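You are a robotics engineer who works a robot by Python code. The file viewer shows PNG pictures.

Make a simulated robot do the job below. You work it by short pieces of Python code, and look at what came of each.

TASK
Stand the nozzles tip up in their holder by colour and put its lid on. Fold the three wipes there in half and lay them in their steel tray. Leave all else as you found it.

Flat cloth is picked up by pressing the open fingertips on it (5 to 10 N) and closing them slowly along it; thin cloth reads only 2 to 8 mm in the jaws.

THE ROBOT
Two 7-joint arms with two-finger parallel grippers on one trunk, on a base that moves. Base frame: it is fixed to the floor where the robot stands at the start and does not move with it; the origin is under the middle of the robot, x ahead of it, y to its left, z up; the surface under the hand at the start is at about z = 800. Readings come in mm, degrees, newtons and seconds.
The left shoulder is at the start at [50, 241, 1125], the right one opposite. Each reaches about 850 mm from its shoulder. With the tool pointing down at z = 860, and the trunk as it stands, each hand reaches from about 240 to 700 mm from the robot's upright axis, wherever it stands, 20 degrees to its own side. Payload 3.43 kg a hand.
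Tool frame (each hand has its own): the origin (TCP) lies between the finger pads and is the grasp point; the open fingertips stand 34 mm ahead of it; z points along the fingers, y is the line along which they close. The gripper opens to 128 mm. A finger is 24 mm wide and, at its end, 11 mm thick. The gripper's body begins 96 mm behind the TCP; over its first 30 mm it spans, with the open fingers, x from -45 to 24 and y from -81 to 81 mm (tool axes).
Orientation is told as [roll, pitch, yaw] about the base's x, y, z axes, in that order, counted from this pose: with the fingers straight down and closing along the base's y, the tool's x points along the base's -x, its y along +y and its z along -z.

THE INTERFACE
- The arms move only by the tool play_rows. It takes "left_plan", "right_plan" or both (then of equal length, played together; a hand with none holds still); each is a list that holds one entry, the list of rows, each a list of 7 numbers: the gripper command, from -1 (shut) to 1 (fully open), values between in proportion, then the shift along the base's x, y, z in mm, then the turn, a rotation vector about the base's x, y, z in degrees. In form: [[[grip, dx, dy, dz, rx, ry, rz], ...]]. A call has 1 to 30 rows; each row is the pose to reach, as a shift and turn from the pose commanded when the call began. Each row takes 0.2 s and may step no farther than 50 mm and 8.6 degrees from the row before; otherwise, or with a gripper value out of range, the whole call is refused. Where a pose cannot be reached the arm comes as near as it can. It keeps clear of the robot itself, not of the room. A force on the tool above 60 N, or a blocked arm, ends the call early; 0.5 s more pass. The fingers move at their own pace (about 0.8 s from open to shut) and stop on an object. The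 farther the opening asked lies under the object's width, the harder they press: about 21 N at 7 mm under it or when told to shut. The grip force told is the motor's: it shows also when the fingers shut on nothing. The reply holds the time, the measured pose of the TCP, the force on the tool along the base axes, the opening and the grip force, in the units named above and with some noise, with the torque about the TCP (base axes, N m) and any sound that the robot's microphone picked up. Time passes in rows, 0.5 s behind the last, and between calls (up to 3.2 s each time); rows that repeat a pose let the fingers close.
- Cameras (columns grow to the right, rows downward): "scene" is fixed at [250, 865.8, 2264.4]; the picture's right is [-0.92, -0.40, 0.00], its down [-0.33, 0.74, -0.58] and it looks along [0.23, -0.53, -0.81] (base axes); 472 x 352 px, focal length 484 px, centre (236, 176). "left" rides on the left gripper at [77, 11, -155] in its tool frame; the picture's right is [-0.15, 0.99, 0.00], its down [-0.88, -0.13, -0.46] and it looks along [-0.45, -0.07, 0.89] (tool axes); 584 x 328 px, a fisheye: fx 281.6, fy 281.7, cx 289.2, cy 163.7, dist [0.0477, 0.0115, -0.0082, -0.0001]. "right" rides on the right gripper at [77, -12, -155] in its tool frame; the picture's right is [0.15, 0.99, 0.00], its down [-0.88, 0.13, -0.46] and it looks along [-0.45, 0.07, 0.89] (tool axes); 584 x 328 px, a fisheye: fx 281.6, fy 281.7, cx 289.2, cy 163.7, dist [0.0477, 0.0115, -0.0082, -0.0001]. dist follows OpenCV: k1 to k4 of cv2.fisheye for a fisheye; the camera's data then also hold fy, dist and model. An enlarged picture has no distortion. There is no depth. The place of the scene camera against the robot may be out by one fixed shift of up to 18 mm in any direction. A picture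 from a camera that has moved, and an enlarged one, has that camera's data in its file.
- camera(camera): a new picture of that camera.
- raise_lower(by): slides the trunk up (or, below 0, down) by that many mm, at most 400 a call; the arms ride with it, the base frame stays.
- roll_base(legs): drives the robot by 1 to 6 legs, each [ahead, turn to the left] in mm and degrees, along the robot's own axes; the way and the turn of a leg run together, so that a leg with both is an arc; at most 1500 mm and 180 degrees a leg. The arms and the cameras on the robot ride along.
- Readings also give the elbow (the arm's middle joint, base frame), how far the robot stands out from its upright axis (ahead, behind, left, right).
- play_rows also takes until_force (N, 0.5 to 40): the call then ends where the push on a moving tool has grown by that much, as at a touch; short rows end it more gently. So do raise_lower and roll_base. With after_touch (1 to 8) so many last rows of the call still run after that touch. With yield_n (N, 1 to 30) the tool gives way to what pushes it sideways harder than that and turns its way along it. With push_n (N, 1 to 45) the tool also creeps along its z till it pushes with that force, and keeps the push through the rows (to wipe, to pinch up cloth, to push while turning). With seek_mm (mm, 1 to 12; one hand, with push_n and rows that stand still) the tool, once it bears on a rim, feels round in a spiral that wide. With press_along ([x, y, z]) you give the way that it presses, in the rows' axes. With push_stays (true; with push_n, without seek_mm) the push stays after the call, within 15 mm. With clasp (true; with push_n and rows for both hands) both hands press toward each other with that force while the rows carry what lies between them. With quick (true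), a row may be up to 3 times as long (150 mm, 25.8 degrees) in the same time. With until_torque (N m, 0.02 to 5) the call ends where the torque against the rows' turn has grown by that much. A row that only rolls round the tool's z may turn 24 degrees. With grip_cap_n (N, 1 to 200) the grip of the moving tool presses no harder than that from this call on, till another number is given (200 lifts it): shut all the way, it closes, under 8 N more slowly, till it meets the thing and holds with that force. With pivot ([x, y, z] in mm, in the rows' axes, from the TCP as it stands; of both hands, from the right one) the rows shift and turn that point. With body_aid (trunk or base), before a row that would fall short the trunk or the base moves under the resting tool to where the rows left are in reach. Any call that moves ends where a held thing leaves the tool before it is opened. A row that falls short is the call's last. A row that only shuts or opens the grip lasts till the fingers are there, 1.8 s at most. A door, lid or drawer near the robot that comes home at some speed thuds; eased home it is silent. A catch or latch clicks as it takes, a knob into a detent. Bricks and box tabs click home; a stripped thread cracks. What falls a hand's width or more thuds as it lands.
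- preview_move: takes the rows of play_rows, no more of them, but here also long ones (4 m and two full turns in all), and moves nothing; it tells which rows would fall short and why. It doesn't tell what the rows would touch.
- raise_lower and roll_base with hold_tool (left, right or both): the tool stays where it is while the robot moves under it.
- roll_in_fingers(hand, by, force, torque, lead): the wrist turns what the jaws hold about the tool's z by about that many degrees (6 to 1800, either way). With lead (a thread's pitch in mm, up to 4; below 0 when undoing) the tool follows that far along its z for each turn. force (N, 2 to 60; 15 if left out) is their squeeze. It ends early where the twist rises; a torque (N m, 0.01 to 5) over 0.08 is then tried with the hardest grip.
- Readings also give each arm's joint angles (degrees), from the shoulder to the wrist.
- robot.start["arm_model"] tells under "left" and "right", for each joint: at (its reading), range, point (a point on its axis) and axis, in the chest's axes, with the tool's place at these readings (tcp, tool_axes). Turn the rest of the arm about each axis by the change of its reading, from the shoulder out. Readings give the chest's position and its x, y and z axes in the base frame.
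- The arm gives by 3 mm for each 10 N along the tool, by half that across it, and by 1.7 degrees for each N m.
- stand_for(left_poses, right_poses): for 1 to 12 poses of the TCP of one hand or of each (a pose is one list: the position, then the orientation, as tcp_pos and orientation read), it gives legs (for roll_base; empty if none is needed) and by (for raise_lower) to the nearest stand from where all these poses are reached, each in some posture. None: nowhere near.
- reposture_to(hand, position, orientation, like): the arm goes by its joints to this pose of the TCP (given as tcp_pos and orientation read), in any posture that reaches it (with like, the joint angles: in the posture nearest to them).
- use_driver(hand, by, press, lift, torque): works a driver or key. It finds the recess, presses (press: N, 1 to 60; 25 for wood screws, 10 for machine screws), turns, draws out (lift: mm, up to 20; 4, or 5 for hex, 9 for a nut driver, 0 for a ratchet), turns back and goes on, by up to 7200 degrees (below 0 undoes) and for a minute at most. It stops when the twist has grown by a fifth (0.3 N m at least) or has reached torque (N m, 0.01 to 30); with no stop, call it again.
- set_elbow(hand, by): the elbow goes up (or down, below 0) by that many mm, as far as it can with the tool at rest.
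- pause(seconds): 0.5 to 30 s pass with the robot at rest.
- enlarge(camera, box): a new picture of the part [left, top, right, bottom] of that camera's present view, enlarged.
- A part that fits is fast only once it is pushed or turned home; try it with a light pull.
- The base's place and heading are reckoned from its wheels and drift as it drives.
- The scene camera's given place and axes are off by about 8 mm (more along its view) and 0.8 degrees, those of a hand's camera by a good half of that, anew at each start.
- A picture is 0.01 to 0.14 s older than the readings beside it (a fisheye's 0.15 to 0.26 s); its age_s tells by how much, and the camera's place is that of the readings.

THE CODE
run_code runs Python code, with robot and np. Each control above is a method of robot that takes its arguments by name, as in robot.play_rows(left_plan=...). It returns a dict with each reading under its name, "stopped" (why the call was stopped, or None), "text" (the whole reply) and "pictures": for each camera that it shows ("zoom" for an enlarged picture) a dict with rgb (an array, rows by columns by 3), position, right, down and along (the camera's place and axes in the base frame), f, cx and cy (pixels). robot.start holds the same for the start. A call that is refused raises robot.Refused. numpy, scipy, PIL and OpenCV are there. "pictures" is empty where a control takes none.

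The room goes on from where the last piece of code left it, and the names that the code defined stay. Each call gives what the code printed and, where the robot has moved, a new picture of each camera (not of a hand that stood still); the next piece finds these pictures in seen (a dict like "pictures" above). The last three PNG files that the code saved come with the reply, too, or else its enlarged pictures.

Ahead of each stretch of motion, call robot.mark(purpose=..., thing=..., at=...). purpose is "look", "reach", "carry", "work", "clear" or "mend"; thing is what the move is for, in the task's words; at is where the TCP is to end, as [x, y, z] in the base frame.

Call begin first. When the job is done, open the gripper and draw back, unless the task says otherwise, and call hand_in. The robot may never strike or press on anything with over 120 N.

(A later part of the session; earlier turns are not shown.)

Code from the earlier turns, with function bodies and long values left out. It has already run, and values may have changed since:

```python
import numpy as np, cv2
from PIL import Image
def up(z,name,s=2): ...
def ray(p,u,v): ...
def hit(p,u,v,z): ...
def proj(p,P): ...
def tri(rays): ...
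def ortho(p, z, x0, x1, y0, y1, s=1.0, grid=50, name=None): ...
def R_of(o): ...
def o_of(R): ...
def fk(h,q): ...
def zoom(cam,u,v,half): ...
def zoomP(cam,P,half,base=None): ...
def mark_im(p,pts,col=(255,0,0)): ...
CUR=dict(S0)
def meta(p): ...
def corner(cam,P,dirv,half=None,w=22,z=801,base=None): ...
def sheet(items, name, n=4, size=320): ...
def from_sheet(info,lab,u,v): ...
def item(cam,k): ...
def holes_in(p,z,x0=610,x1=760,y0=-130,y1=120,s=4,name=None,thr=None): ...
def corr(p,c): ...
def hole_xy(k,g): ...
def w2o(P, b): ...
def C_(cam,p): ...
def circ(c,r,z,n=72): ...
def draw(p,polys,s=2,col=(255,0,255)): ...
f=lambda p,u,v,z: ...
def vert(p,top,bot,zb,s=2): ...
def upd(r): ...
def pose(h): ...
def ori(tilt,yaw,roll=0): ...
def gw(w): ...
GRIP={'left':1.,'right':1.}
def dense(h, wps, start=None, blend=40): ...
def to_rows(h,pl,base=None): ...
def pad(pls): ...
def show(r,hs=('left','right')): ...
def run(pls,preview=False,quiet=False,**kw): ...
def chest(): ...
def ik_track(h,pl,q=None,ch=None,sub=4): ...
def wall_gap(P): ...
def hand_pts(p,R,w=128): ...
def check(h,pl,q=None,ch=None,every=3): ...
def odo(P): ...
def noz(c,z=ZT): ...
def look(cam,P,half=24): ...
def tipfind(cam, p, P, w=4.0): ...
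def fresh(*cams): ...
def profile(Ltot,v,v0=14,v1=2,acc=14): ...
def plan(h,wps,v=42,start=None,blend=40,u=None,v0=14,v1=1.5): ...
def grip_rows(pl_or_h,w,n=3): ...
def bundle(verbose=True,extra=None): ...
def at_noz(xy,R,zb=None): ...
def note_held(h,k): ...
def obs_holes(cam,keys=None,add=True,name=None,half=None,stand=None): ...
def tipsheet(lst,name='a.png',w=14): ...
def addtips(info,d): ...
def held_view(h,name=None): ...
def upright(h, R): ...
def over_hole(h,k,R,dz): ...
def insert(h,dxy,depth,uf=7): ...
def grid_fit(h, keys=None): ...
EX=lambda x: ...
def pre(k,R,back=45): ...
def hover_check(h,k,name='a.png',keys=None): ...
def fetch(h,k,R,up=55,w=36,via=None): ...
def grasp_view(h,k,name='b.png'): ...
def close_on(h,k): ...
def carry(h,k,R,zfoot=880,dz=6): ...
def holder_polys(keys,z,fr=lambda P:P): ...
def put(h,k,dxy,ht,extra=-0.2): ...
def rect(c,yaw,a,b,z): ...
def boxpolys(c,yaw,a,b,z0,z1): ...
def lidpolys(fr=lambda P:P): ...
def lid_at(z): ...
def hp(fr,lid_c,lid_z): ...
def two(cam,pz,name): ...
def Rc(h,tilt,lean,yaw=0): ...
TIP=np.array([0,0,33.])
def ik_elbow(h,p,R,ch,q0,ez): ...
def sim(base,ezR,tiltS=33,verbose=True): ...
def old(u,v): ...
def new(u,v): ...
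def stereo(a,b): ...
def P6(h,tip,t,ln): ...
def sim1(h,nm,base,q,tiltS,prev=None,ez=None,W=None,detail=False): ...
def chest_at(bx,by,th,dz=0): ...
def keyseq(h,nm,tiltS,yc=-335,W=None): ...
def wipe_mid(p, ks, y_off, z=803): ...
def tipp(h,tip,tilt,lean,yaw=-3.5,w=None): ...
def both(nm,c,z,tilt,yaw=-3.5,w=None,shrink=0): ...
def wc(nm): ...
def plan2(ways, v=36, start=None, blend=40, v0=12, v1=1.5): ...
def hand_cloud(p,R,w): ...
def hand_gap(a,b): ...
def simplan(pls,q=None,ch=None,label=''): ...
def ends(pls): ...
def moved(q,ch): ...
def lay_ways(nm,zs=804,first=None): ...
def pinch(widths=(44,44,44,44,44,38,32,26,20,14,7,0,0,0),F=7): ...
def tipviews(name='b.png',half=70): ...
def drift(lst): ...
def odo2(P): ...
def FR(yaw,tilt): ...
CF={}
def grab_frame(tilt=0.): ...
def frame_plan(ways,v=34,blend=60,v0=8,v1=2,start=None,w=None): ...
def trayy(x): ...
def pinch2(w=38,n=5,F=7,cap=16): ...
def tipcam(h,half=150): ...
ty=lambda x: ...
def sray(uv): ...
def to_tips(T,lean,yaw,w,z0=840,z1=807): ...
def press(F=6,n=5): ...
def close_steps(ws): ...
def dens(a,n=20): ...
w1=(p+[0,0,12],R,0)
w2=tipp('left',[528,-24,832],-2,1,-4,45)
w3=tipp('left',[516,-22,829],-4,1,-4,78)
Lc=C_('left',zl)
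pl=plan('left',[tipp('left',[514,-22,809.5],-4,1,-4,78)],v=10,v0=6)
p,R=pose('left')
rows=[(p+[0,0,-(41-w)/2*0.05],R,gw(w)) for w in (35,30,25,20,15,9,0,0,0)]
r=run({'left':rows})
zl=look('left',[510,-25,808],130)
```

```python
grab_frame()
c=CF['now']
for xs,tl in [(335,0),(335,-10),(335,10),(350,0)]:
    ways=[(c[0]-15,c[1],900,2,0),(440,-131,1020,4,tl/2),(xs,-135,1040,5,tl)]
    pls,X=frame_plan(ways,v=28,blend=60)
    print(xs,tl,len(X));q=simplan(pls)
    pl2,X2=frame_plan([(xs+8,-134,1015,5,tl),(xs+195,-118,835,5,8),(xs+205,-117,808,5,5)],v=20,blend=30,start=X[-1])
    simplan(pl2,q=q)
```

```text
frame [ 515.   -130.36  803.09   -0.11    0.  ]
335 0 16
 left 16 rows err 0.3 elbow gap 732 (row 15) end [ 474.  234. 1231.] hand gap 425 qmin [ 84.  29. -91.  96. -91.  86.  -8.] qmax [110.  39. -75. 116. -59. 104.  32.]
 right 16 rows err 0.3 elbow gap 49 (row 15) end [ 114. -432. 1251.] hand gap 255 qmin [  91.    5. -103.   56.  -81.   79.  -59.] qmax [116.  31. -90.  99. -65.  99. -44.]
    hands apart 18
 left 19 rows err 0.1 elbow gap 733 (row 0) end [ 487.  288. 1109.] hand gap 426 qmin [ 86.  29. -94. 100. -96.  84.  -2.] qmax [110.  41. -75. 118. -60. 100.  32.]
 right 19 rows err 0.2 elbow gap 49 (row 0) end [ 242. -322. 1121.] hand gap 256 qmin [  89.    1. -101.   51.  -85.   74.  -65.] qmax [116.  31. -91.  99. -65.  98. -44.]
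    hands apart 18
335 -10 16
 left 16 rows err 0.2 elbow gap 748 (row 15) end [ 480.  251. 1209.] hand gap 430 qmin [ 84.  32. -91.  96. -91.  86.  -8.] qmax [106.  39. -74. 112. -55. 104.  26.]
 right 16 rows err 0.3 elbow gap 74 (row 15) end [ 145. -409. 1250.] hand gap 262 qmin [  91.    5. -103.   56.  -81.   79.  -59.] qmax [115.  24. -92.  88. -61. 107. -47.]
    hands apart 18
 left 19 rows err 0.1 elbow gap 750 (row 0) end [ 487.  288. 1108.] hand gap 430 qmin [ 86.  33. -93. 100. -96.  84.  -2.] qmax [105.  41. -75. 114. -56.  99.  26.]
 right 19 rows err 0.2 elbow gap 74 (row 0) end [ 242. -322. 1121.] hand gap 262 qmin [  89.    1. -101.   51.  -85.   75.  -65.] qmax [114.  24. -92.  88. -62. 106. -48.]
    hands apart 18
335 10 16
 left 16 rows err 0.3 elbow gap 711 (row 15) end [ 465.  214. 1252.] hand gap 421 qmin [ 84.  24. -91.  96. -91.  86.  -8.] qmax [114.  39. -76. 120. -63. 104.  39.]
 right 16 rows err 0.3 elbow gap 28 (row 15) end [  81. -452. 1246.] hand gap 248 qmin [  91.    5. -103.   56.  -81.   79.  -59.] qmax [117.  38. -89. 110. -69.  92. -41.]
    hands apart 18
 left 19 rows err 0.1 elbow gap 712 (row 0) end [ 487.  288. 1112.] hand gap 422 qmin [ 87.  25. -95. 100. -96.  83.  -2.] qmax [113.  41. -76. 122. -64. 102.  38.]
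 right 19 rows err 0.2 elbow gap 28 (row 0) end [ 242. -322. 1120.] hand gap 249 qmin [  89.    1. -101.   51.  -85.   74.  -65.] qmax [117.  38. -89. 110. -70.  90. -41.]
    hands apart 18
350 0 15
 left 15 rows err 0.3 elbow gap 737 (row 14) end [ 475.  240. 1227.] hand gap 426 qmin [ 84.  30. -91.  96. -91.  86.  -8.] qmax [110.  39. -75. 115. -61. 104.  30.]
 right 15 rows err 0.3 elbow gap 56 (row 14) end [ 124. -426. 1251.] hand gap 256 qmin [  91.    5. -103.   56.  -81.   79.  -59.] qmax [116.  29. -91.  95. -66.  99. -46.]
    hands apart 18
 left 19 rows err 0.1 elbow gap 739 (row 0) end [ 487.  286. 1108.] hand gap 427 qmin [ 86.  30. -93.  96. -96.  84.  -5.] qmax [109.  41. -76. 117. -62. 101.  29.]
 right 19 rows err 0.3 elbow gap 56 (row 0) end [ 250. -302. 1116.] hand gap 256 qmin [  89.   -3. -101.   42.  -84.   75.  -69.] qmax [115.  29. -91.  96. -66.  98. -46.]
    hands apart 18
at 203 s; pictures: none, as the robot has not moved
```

```python
ways=[(c[0]-12,c[1],900,2,0),(450,-131,1025,4,-2),(335,-135,1040,5,-5)]
pls,X=frame_plan(ways,v=24,blend=60,v0=6)
print(len(X));simplan(pls)
robot.mark(purpose='mend',thing='cream wipe',at=[335,-135,1073])
r=run(pls);CF['now']=X[-1]
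fresh('scene')
zs=up(robot.enlarge(camera='scene',box=[230,110,390,260]),'a.png')
```

```text
18
 left 18 rows err 0.1 elbow gap 740 (row 17) end [ 477.  243. 1220.] hand gap 428 qmin [ 84.  31. -91.  96. -91.  86.  -8.] qmax [108.  39. -75. 114. -57. 104.  29.]
 right 18 rows err 0.2 elbow gap 61 (row 17) end [ 130. -421. 1251.] hand gap 259 qmin [  91.    5. -103.   56.  -81.   79.  -59.] qmax [116.  28. -91.  93. -63. 103. -46.]
    hands apart 18
stopped: None | t 207.0
  left [328.9, -26.7, 1070.4] [8.9, 1.0, 91.6] F [2.6, -0.2, -0.2] w 3.8 gf 16.6 elbow [474.0, 249.0, 1230.0] q [111.0, 31.4, -77.9, 114.7, -55.9, 97.5, 28.3]
  right [347.1, -242.4, 1071.5] [-4.9, 0.3, -93.3] F [0.1, 1.6, 0.2] w 2.6 gf 20.9 elbow [130.0, -421.0, 1250.0] q [115.7, 27.6, -91.1, 93.5, -62.8, 102.6, -45.8]
    left joints allow a turn about the tool's z of: [210.0, -190.0]
    right joints allow a turn about the tool's z of: [250.0, -130.0]
    robot x, y, heading: [24.7, 41.3, -26.9]
    chest position: [26.5, 45.3, 1127.8]
at 208 s; pictures: scene, right, left, a.png
```

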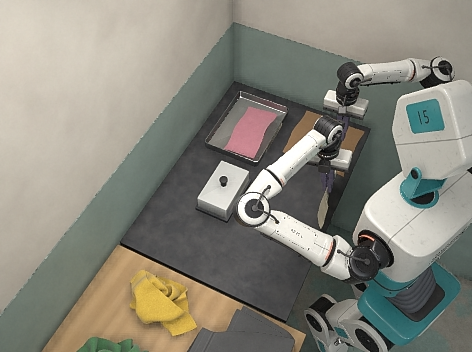

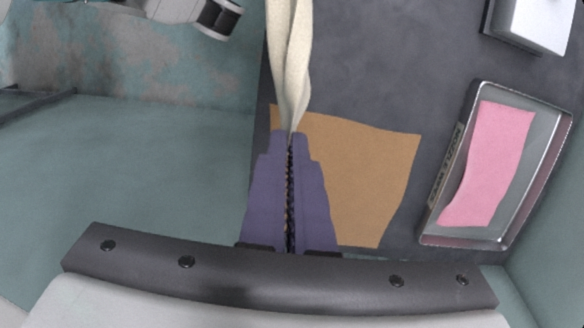

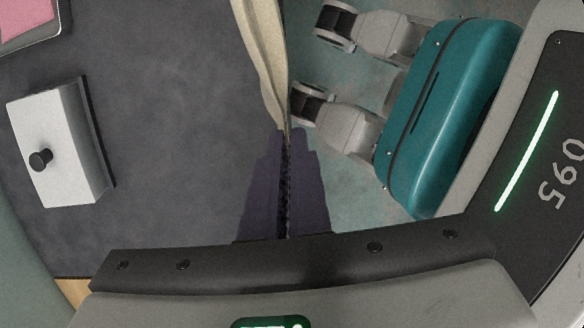

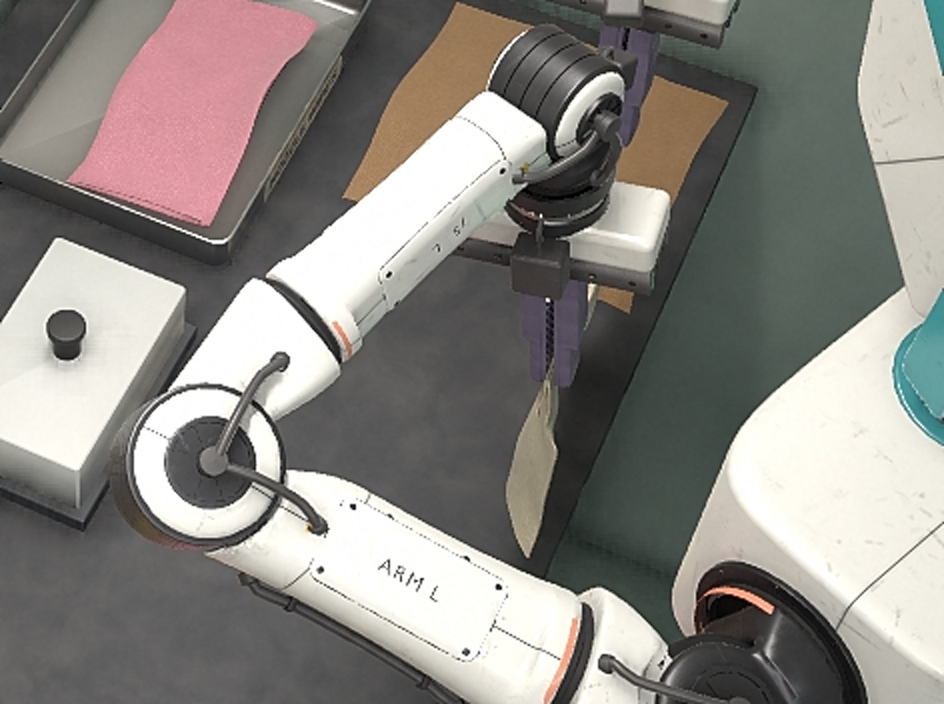

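```python
fresh('scene','left','right')
zs=up(robot.enlarge(camera='scene',box=[290,120,370,240]),'a.png')
zl=look('left',[330,-110,900],260);zr=look('right',[340,-160,900],260)
Image.fromarray(np.hstack([zl['rgb'],zr['rgb']])).save('b.png')
print(zs['rgb'].shape)
```

```text
(352, 472, 3)
at 208 s; pictures: a.png, b.png
```

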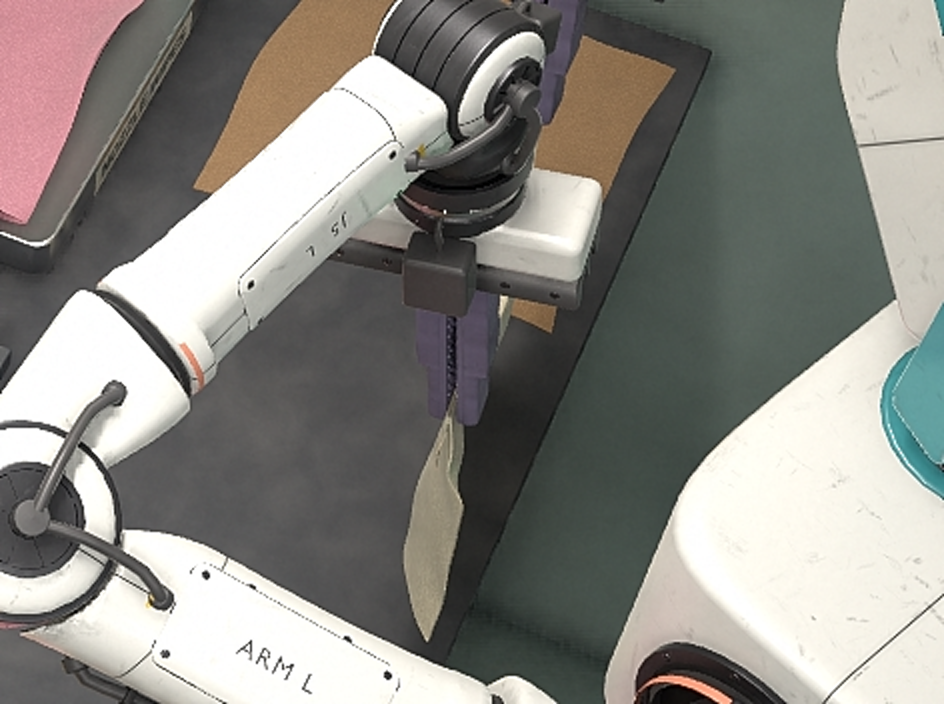

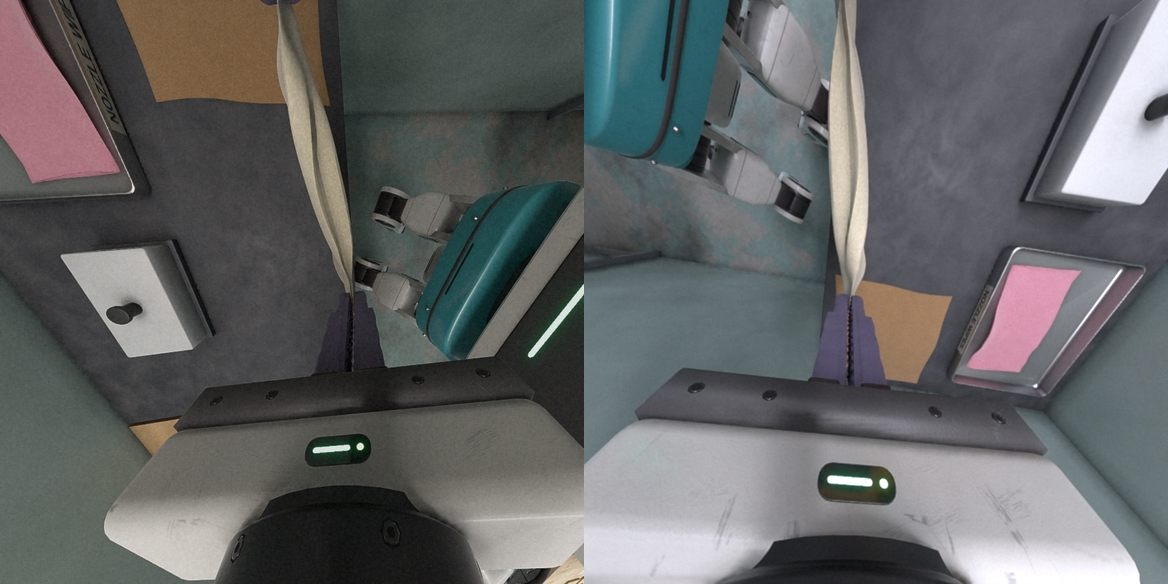

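```python
ways=[(314,-137,1036,7,-5),(512,-113,848,7,10),(532,-110.5,821,7,12)]
pls,X=frame_plan(ways,v=16,blend=14,v0=5,v1=2)
print(len(X));print(X.round());simplan(pls)
```

```text
24
[[ 331. -135. 1039.    5.   -5.]
 [ 320. -136. 1036.    7.   -5.]
 [ 322. -136. 1029.    7.   -4.]
 [ 333. -135. 1018.    7.   -4.]
 [ 344. -133. 1008.    7.   -3.]
 [ 355. -132.  997.    7.   -2.]
 [ 366. -131.  987.    7.   -1.]
 [ 377. -129.  976.    7.   -0.]
 [ 388. -128.  966.    7.    1.]
 [ 399. -127.  956.    7.    1.]
 [ 410. -125.  945.    7.    2.]
 [ 421. -124.  935.    7.    3.]
 [ 432. -123.  924.    7.    4.]
 [ 443. -121.  914.    7.    5.]
 [ 453. -120.  904.    7.    6.]
 [ 464. -119.  893.    7.    6.]
 [ 475. -117.  883.    7.    7.]
 [ 486. -116.  872.    7.    8.]
 [ 497. -115.  862.    7.    9.]
 [ 508. -113.  851.    7.   10.]
 [ 518. -112.  840.    7.   11.]
 [ 527. -111.  828.    7.   11.]
 [ 531. -111.  823.    7.   12.]
 [ 532. -110.  821.    7.   12.]]
 left 24 rows err 0.2 elbow gap 739 (row 1) end [ 487.  291. 1134.] hand gap 425 qmin [  92.   30. -100.  109. -100.   83.   10.] qmax [112.  41. -78. 119. -55.  97.  33.]
 right 24 rows err 0.3 elbow gap 52 (row 2) end [ 222. -360. 1131.] hand gap 258 qmin [  91.    9. -101.   67.  -89.   69.  -58.] qmax [116.  30. -91.  98. -63. 102. -46.]
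    hands apart 18
at 208 s; pictures: none, as the robot has not moved
```

```python
ways=[(308,-138,1036,7,-5),(517,-112.5,850,7,10),(535,-110,821,7,12)]
pls,X=frame_plan(ways,v=16,blend=12,v0=6,v1=2)
print(len(X));simplan(pls)
robot.mark(purpose='mend',thing='cream wipe',at=[528,-110,853])
r=run(pls);CF['now']=X[-1]
fresh('scene')
zs=up(robot.enlarge(camera='scene',box=[230,140,360,250]),'a.png')
```

```text
25
 left 25 rows err 0.1 elbow gap 736 (row 2) end [ 487.  291. 1134.] hand gap 424 qmin [  92.   29. -100.  108. -100.   83.    9.] qmax [112.  41. -78. 119. -55.  97.  34.]
 right 25 rows err 0.3 elbow gap 49 (row 2) end [ 224. -357. 1130.] hand gap 256 qmin [  91.    8. -101.   66.  -89.   69.  -58.] qmax [116.  31. -91.  99. -62. 102. -45.]
    hands apart 18
stopped: None | t 213.9
  left [517.4, -3.0, 853.4] [-8.1, -0.1, 93.2] F [2.4, -0.8, 1.5] w 3.8 gf 17.3 elbow [487.0, 292.0, 1131.0] q [91.3, 41.2, -99.3, 108.2, -99.7, 82.9, 8.6]
  right [541.9, -218.1, 853.2] [12.1, 2.6, -90.7] F [0.3, 0.0, 0.9] w 2.6 gf 21.2 elbow [223.9, -357.0, 1126.0] q [90.2, 8.4, -99.4, 65.4, -90.0, 69.8, -58.5]
    left joints allow a turn about the tool's z of: [180.0, -160.0]
    right joints allow a turn about the tool's z of: [230.0, -110.0]
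    robot x, y, heading: [24.7, 41.3, -26.9]
    chest position: [26.4, 45.2, 1128.7]
at 214 s; pictures: scene, right, left, a.png
```

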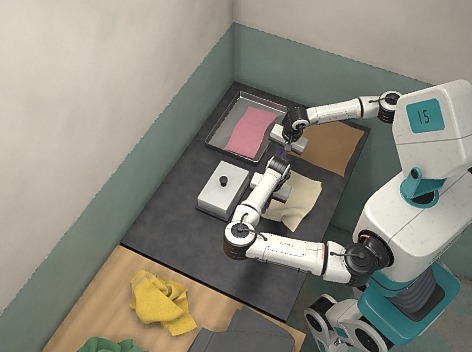

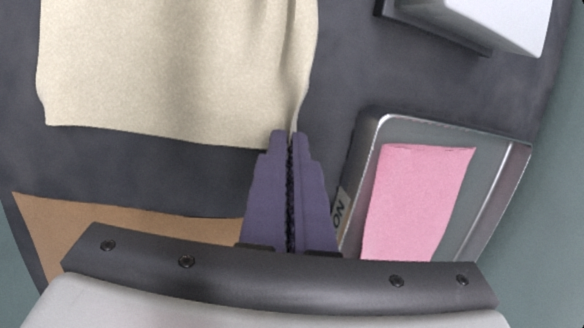

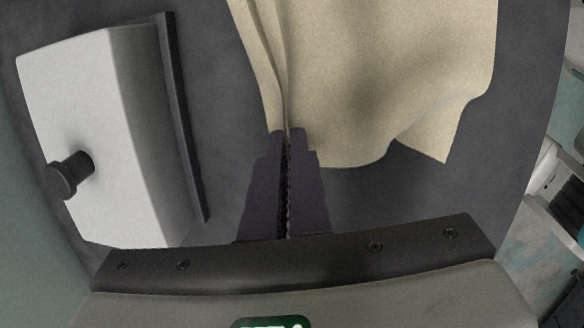

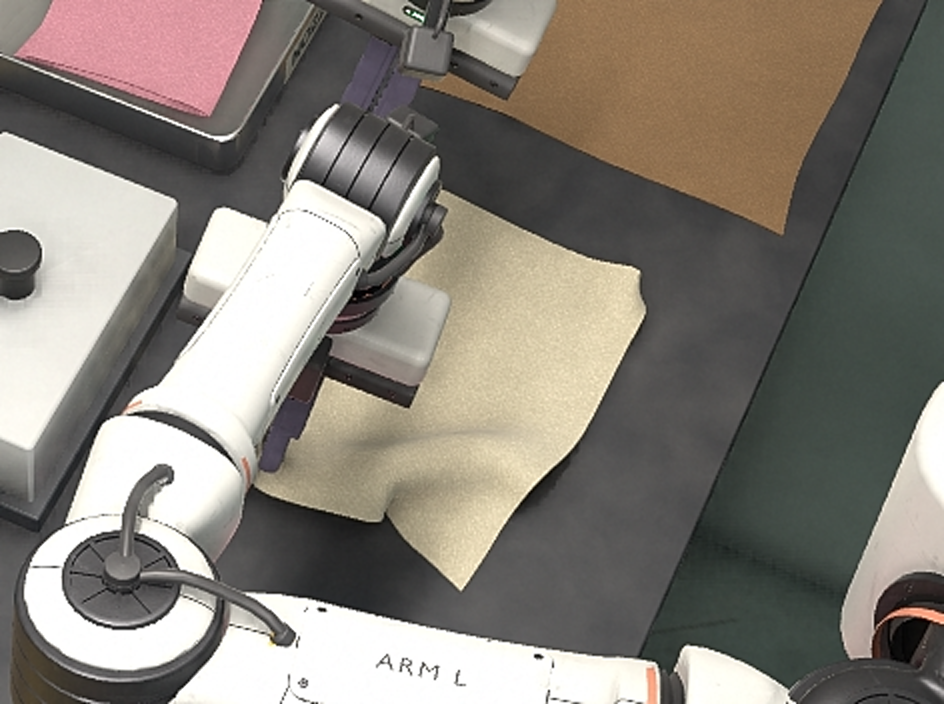

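```python
fresh('scene','left','right')
zs=robot.enlarge(camera='scene',box=[240,150,345,245])['pictures']['zoom']
S=C_('scene',zs)
o1=ortho(S,803,290,630,-290,90,s=2,grid=50)
Image.fromarray(o1).save('a.png')
zl=look('left',[420,-20,805],200);zr=look('right',[420,-190,805],200)
Image.fromarray(np.hstack([zl['rgb'],zr['rgb']])).save('b.png')
zr2=look('right',[380,-210,805],70);zl2=look('left',[420,0,805],90)
Image.fromarray(np.hstack([zl2['rgb'],zr2['rgb']])).save('c.png')
```

```text
at 214 s; pictures: a.png, b.png, c.png
```

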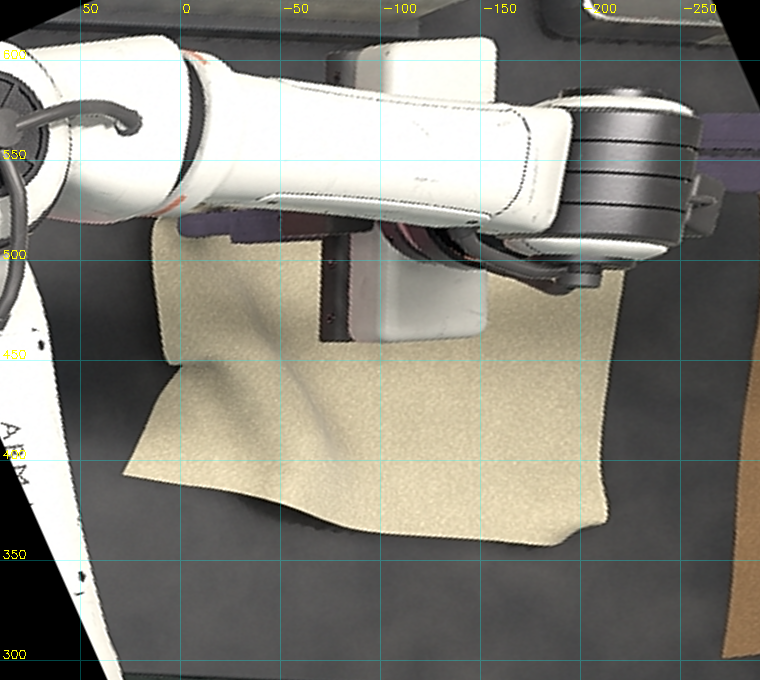

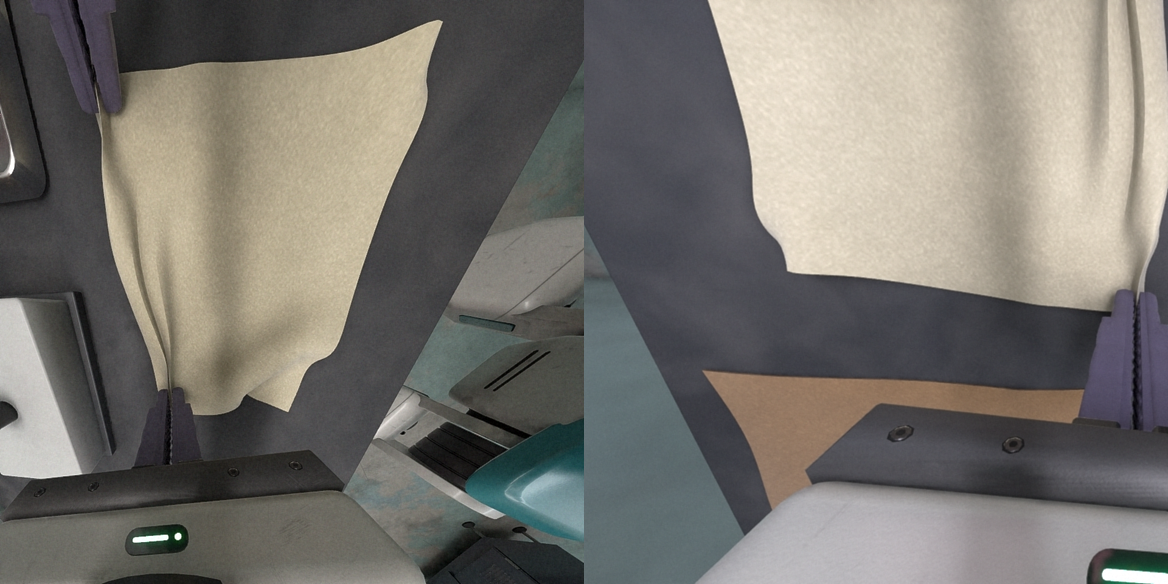

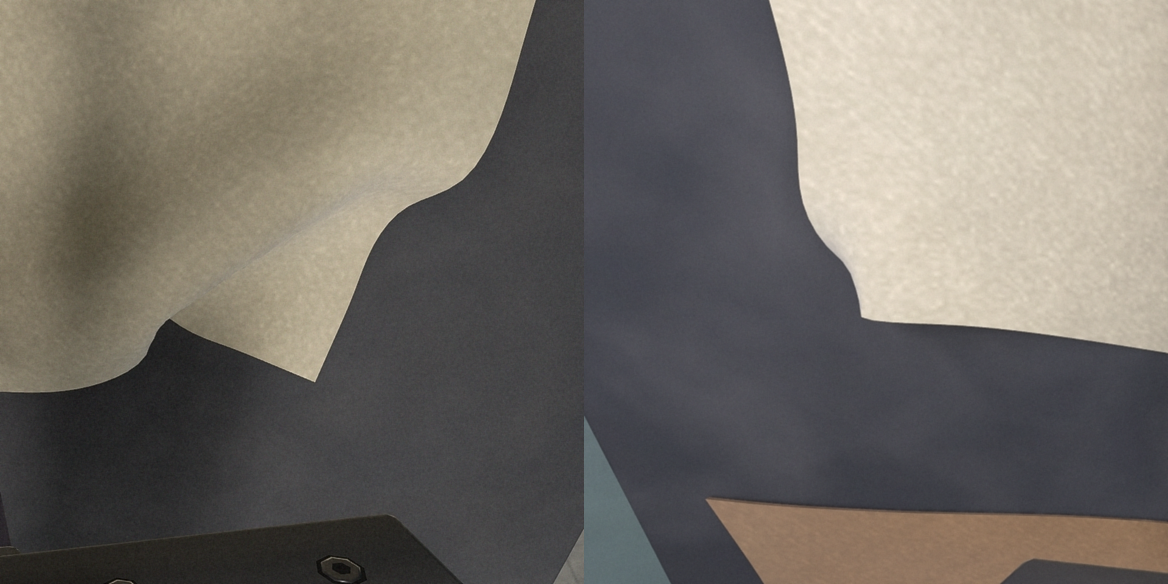

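```python
zl=look('left',[600,-20,820],130);Lc=C_('left',zl)
Image.fromarray(cv2.resize(zl['rgb'],None,fx=2,fy=2,interpolation=cv2.INTER_CUBIC)).save('c.png')
o=ortho(C_('left',CUR['left']),803,480,760,-160,120,s=3,grid=20);Image.fromarray(o).save('a.png')
o=ortho(C_('left',CUR['left']),873,480,760,-160,120,s=3,grid=20);Image.fromarray(o).save('b.png')
```

```text
at 214 s; pictures: c.png, a.png, b.png
```

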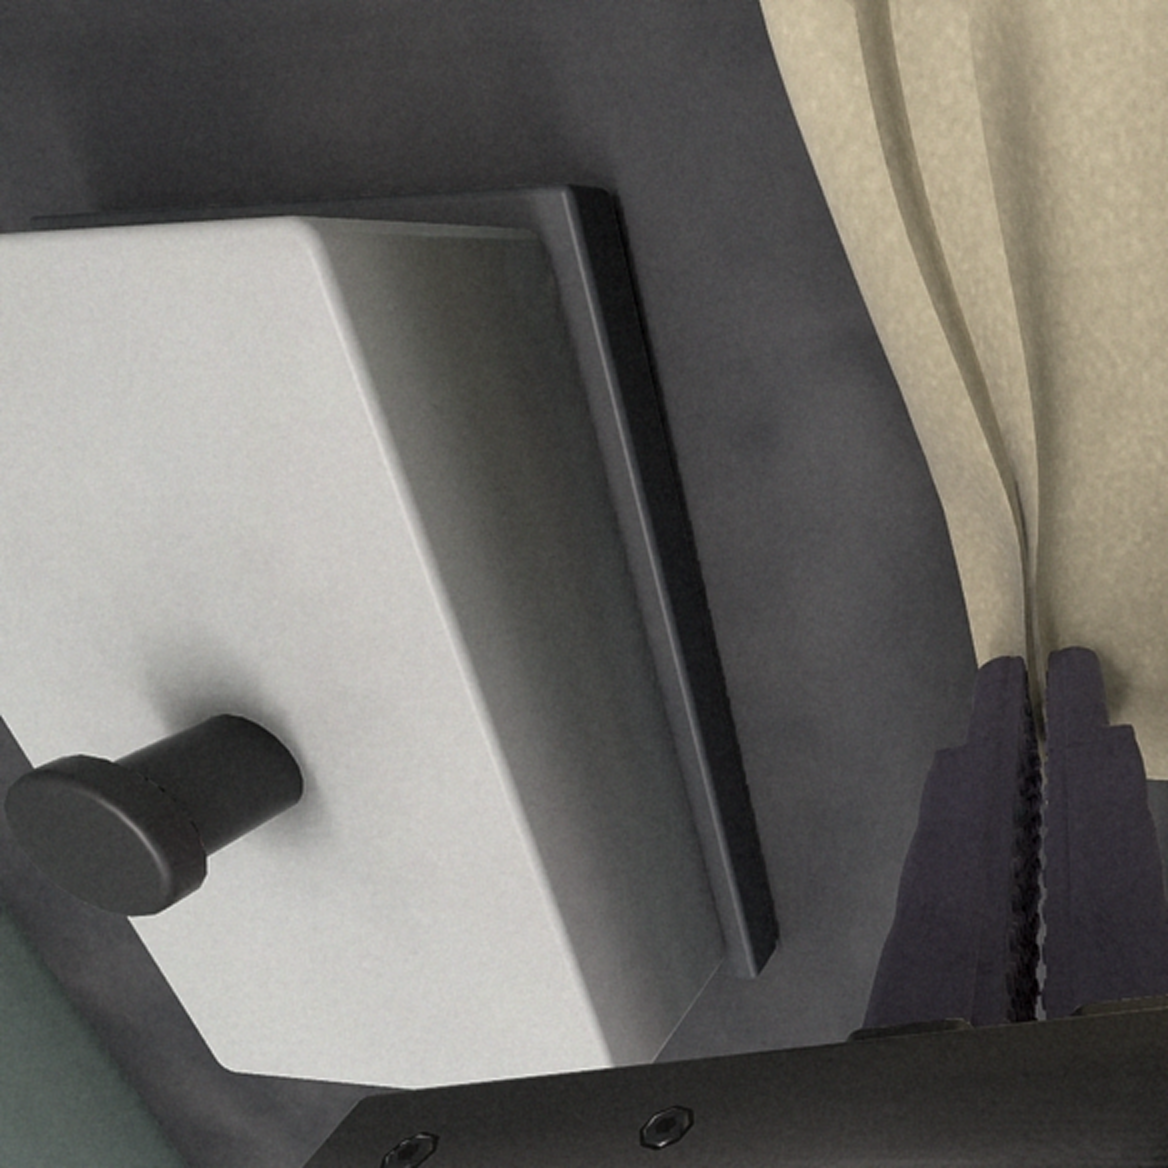

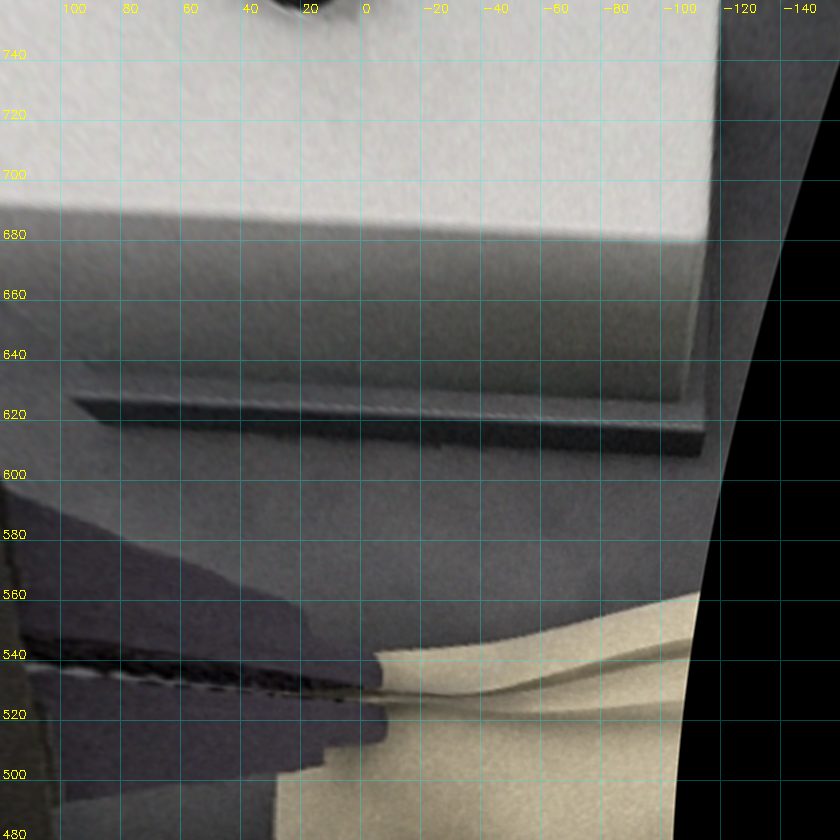

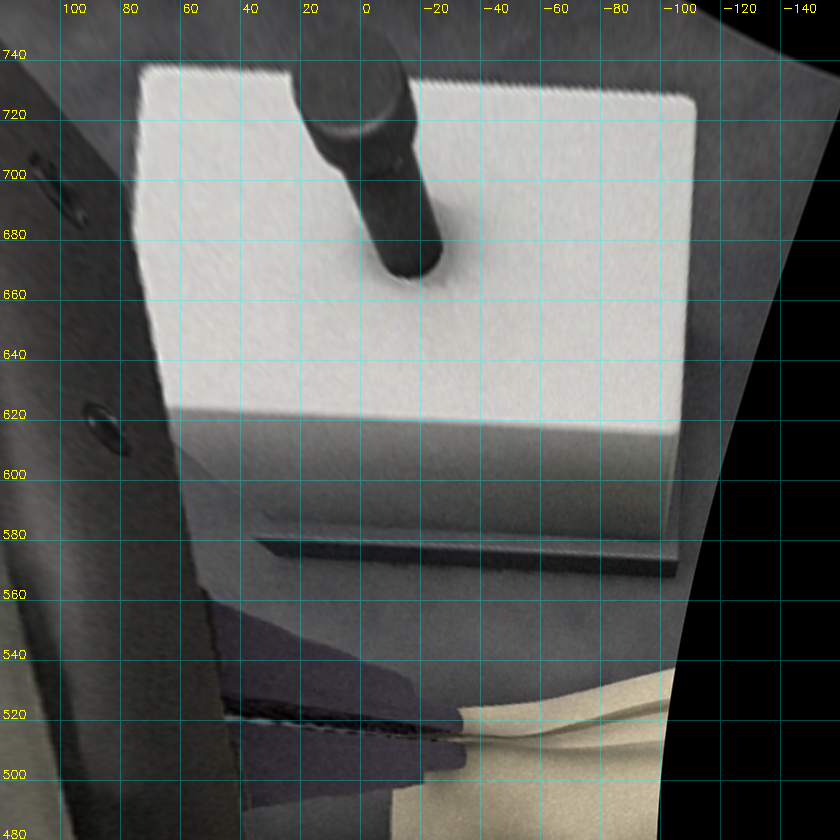

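```python
ways=[(574,-110,820,-4.5,20)]
pls,X=frame_plan(ways,v=11,blend=12,v0=5,v1=2)
print(len(X));simplan(pls)
for h in pls: p,R,_=pls[h][-1];print(h,p+R@TIP)
robot.mark(purpose='mend',thing='cream wipe',at=[563,-110,851])
r=run(pls);CF['now']=X[-1]
fresh('scene','left','right')
zs=robot.enlarge(camera='scene',box=[235,150,340,245])['pictures']['zoom']
S=C_('scene',zs)
o1=ortho(S,803,290,630,-290,90,s=2,grid=50)
Image.fromarray(o1).save('a.png')
zl=look('left',[460,-60,805],220);zr=look('right',[460,-160,805],220)
Image.fromarray(np.hstack([zl['rgb'],zr['rgb']])).save('b.png')
```

```text
8
 left 8 rows err 0.2 elbow gap 789 (row 0) end [ 485.  300. 1133.] hand gap 452 qmin [  91.   41. -102.  105. -108.   78.   -5.] qmax [  92.   43. -100.  108. -101.   83.    8.]
 right 8 rows err 0.2 elbow gap 121 (row 6) end [ 218. -365. 1128.] hand gap 280 qmin [  90.    9. -102.   66.  -99.   63.  -57.] qmax [  91.   10. -100.   73.  -91.   69.  -38.]
    hands apart 18
left [582.3   -2.83 820.36]
right [ 565.7  -217.17  819.64]
stopped: None | t 215.8
  left [573.6, -1.6, 852.5] [-16.5, -0.4, 82.0] F [1.7, -0.3, 0.4] w 3.8 gf 16.7 elbow [485.0, 300.0, 1137.0] q [93.0, 42.6, -103.0, 105.2, -107.6, 77.3, -4.9]
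  right [553.8, -217.1, 850.6] [20.4, 3.6, -101.9] F [-0.1, -1.0, 1.2] w 2.6 gf 20.4 elbow [218.0, -366.0, 1131.0] q [91.0, 10.3, -102.8, 73.1, -99.2, 62.2, -37.8]
    left joints allow a turn about the tool's z of: [170.0, -180.0]
    right joints allow a turn about the tool's z of: [210.0, -130.0]
    robot x, y, heading: [24.7, 41.3, -26.9]
    chest position: [26.4, 45.2, 1129.5]
at 216 s; pictures: scene, right, left, a.png, b.png
```

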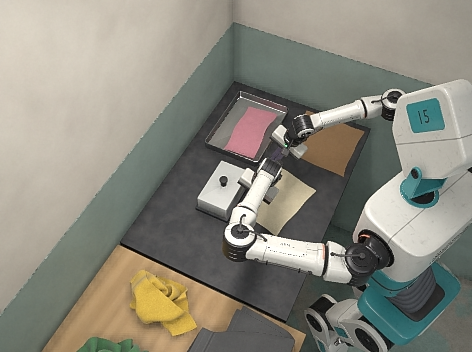

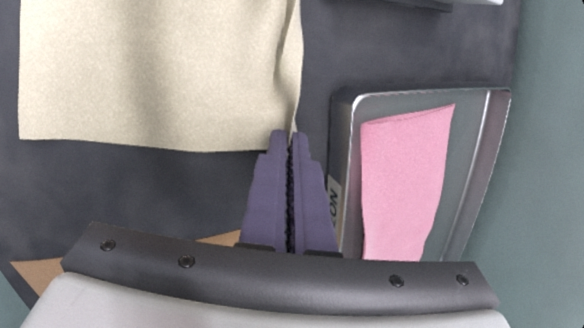

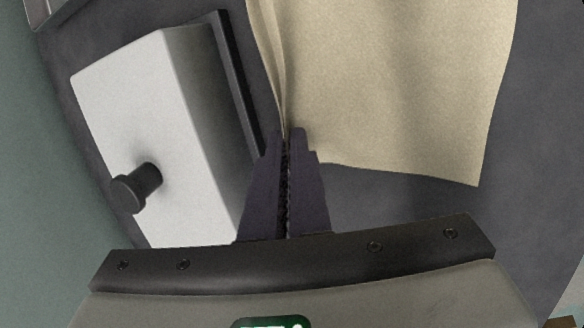

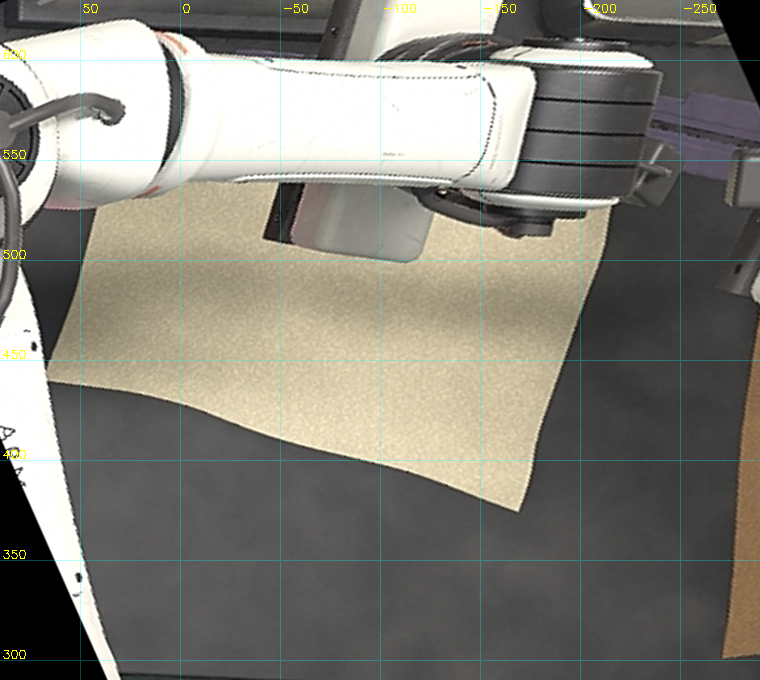

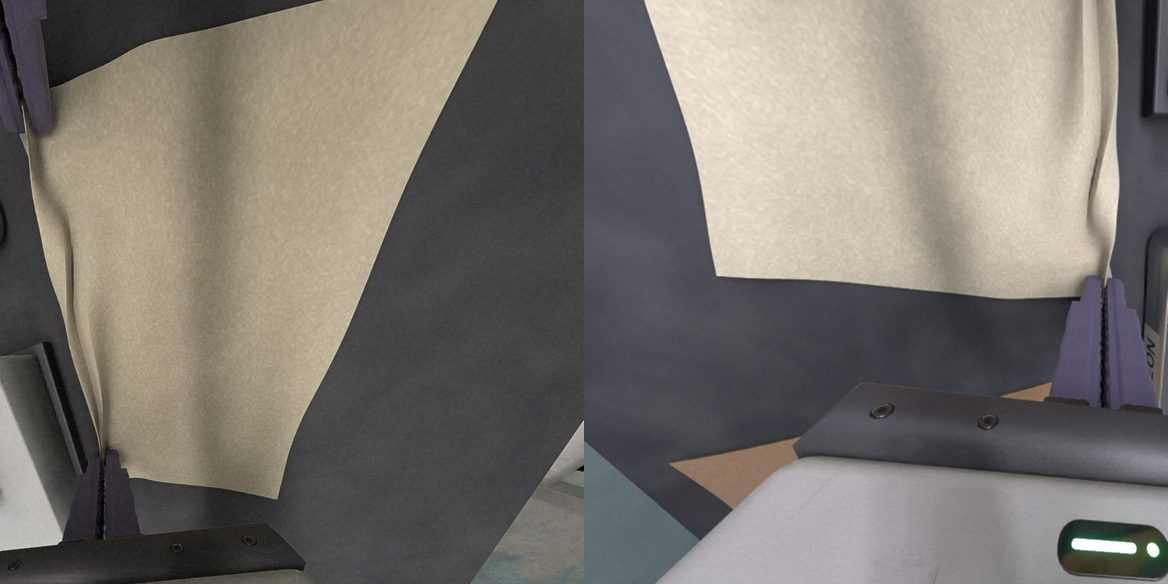

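```python
ways=[(545,-112,865,-3,15),(415,-135,1014,5,0),(305,-146,1016,8.5,-10)]
pls,X=frame_plan(ways,v=22,blend=40,v0=6,v1=2)
print(len(X));q=simplan(pls)
run(pls,preview=True)
pl2,X2=frame_plan([(303,-146,1008,8.5,-10),(470,-121,846,8.5,0),(500,-117,812,8.5,2)],v=16,blend=10,v0=5,start=X[-1])
print(len(X2));simplan(pl2,q=q);print(X2.round())
```

```text
21
 left 21 rows err 0.1 elbow gap 739 (row 20) end [ 475.  241. 1229.] hand gap 417 qmin [  93.   30. -103.  105. -106.   78.   -5.] qmax [111.  43. -81. 118. -55.  97.  34.]
 right 21 rows err 0.3 elbow gap 52 (row 20) end [ 130. -430. 1234.] hand gap 251 qmin [  91.   10. -102.   73.  -98.   63.  -52.] qmax [112.  29. -91.  96. -63. 105. -39.]
    hands apart 18
21 rows: every row is in reach
21
 left 21 rows err 0.3 elbow gap 738 (row 0) end [ 488.  289. 1134.] hand gap 417 qmin [  92.   30. -101.  106.  -90.   79.    8.] qmax [110.  41. -82. 119. -55.  88.  34.]
 right 21 rows err 0.3 elbow gap 51 (row 0) end [ 231. -344. 1125.] hand gap 251 qmin [  90.    6. -100.   60.  -85.   79.  -64.] qmax [112.  30. -91.  97. -64. 105. -48.]
    hands apart 18
[[ 304. -146. 1011.    8.  -10.]
 [ 310. -145. 1001.    8.  -10.]
 [ 321. -143.  990.    8.   -9.]
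 [ 332. -142.  980.    8.   -8.]
 [ 343. -140.  969.    8.   -8.]
 [ 354. -138.  959.    8.   -7.]
 [ 365. -137.  948.    8.   -6.]
 [ 376. -135.  937.    8.   -6.]
 [ 387. -133.  927.    8.   -5.]
 [ 398. -132.  916.    8.   -4.]
 [ 409. -130.  905.    8.   -4.]
 [ 420. -129.  895.    8.   -3.]
 [ 431. -127.  884.    8.   -2.]
 [ 442. -125.  874.    8.   -2.]
 [ 453. -124.  863.    8.   -1.]
 [ 464. -122.  852.    8.   -0.]
 [ 474. -120.  841.    8.    0.]
 [ 484. -119.  830.    8.    1.]
 [ 494. -118.  818.    8.    2.]
 [ 499. -117.  813.    8.    2.]
 [ 500. -117.  812.    8.    2.]]
at 216 s; pictures: scene
```

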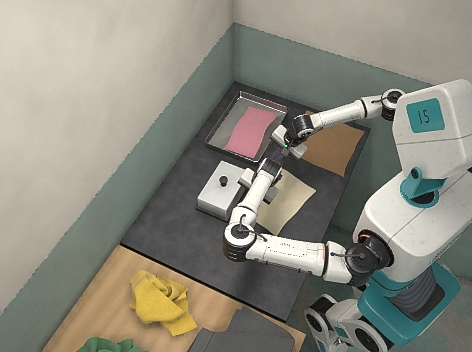

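```python
robot.mark(purpose='mend',thing='cream wipe',at=[507,-116,845])
r=run(pls,quiet=True);CF['now']=X[-1];print(r['stopped'],r['left_width'],r['right_width'])
if r['stopped'] is None:
    pl2,X2=frame_plan([(305,-146,1008,8.5,-10),(478,-120,846,8.5,0),(507,-116,812,8.5,2)],v=16,blend=10,v0=5)
    r=run(pl2);CF['now']=X2[-1]
fresh('scene','left','right')
zs=robot.enlarge(camera='scene',box=[240,150,345,245])['pictures']['zoom']
S=C_('scene',zs)
o1=ortho(S,803,280,620,-290,90,s=2,grid=50)
Image.fromarray(o1).save('a.png')
zl=look('left',[420,-60,805],220);zr=look('right',[420,-160,805],220)
Image.fromarray(np.hstack([zl['rgb'],zr['rgb']])).save('b.png')
```

```text
None 3.8 2.6
stopped: None | t 225.1
  left [493.1, -8.2, 847.3] [1.4, 0.9, 94.6] F [1.3, 1.5, 5.2] w 3.8 gf 16.7 elbow [487.0, 292.0, 1131.0] q [91.4, 41.2, -100.0, 105.5, -90.1, 79.9, 6.0]
  right [521.1, -222.0, 846.6] [2.2, 1.7, -89.7] F [-2.1, 0.8, 5.6] w 2.6 gf 20.9 elbow [236.0, -336.0, 1130.0] q [91.1, 4.0, -102.3, 56.9, -81.7, 77.7, -65.4]
    left joints allow a turn about the tool's z of: [170.0, -160.0]
    right joints allow a turn about the tool's z of: [240.0, -100.0]
    robot x, y, heading: [24.7, 41.3, -26.9]
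    chest position: [25.8, 45.5, 1128.1]
at 225 s; pictures: scene, right, left, a.png, b.png
```

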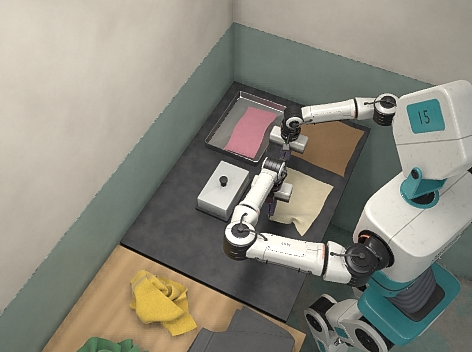

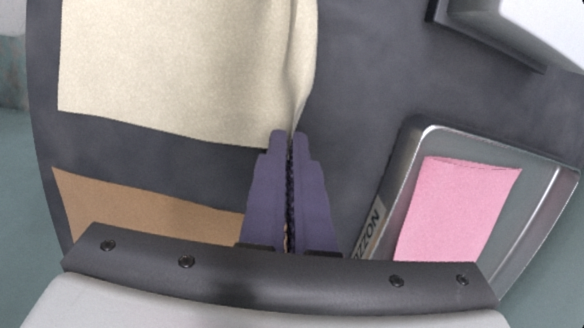

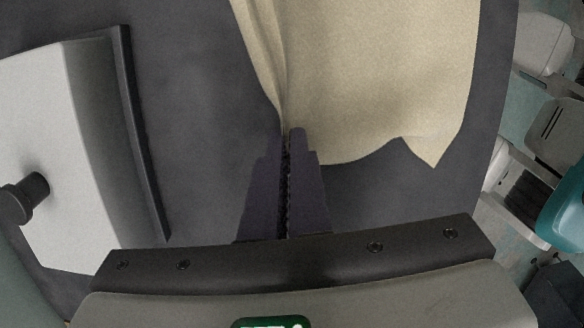

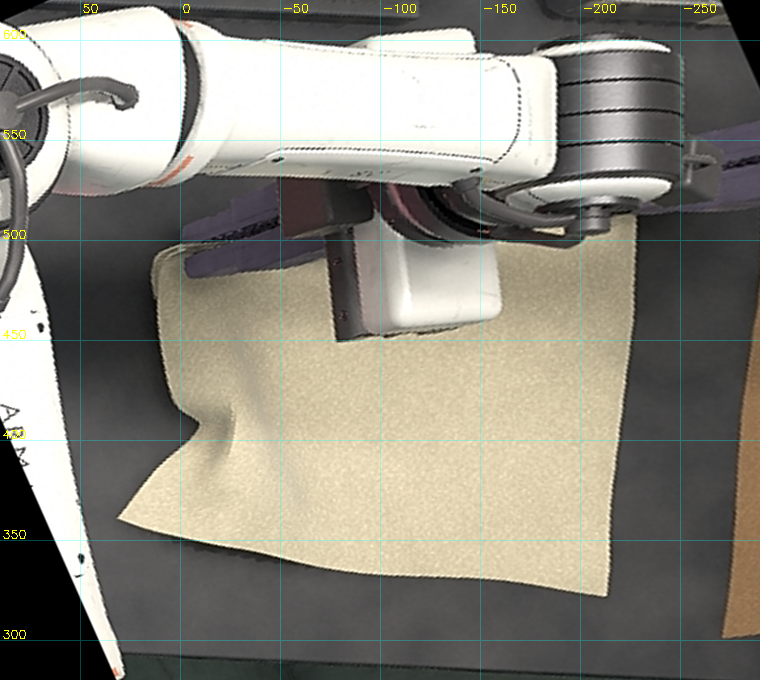

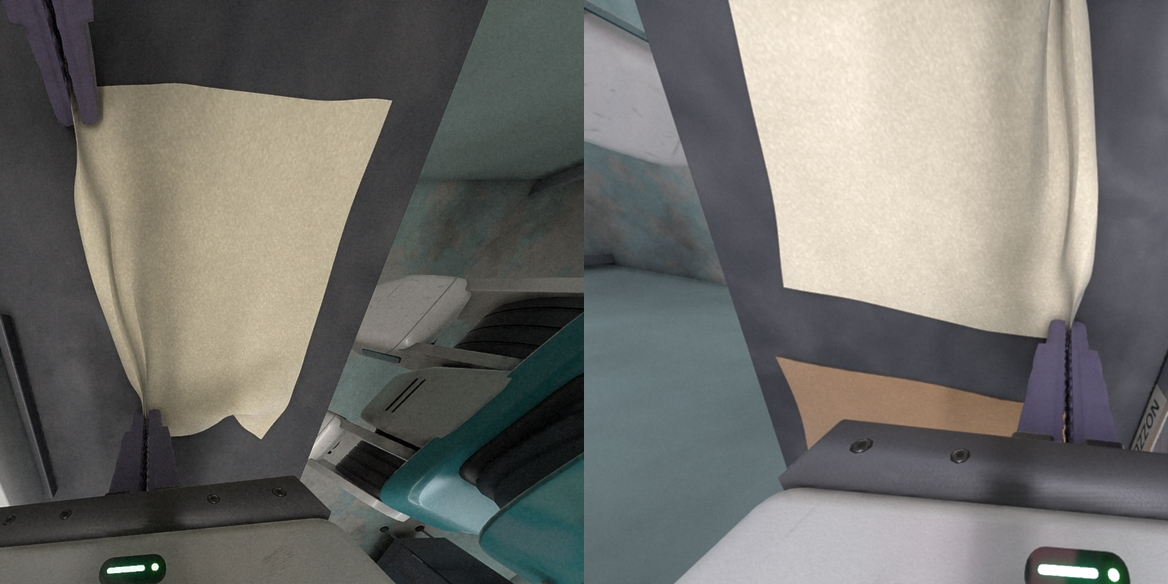

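```python
zs=up(robot.enlarge(camera='scene',box=[250,190,305,240]),'a.png')
zl=look('left',[500,-40,808],70);zr=look('right',[525,-190,808],70)
Image.fromarray(np.hstack([zl['rgb'],zr['rgb']])).save('b.png')
o=np.hstack([ortho(C_('left',CUR['left']),803,440,600,-140,40,s=3.5,grid=20),ortho(C_('right',CUR['right']),803,440,600,-270,-90,s=3.5,grid=20)]);Image.fromarray(o).save('c.png')
```

```text
at 225 s; pictures: a.png, b.png, c.png
```

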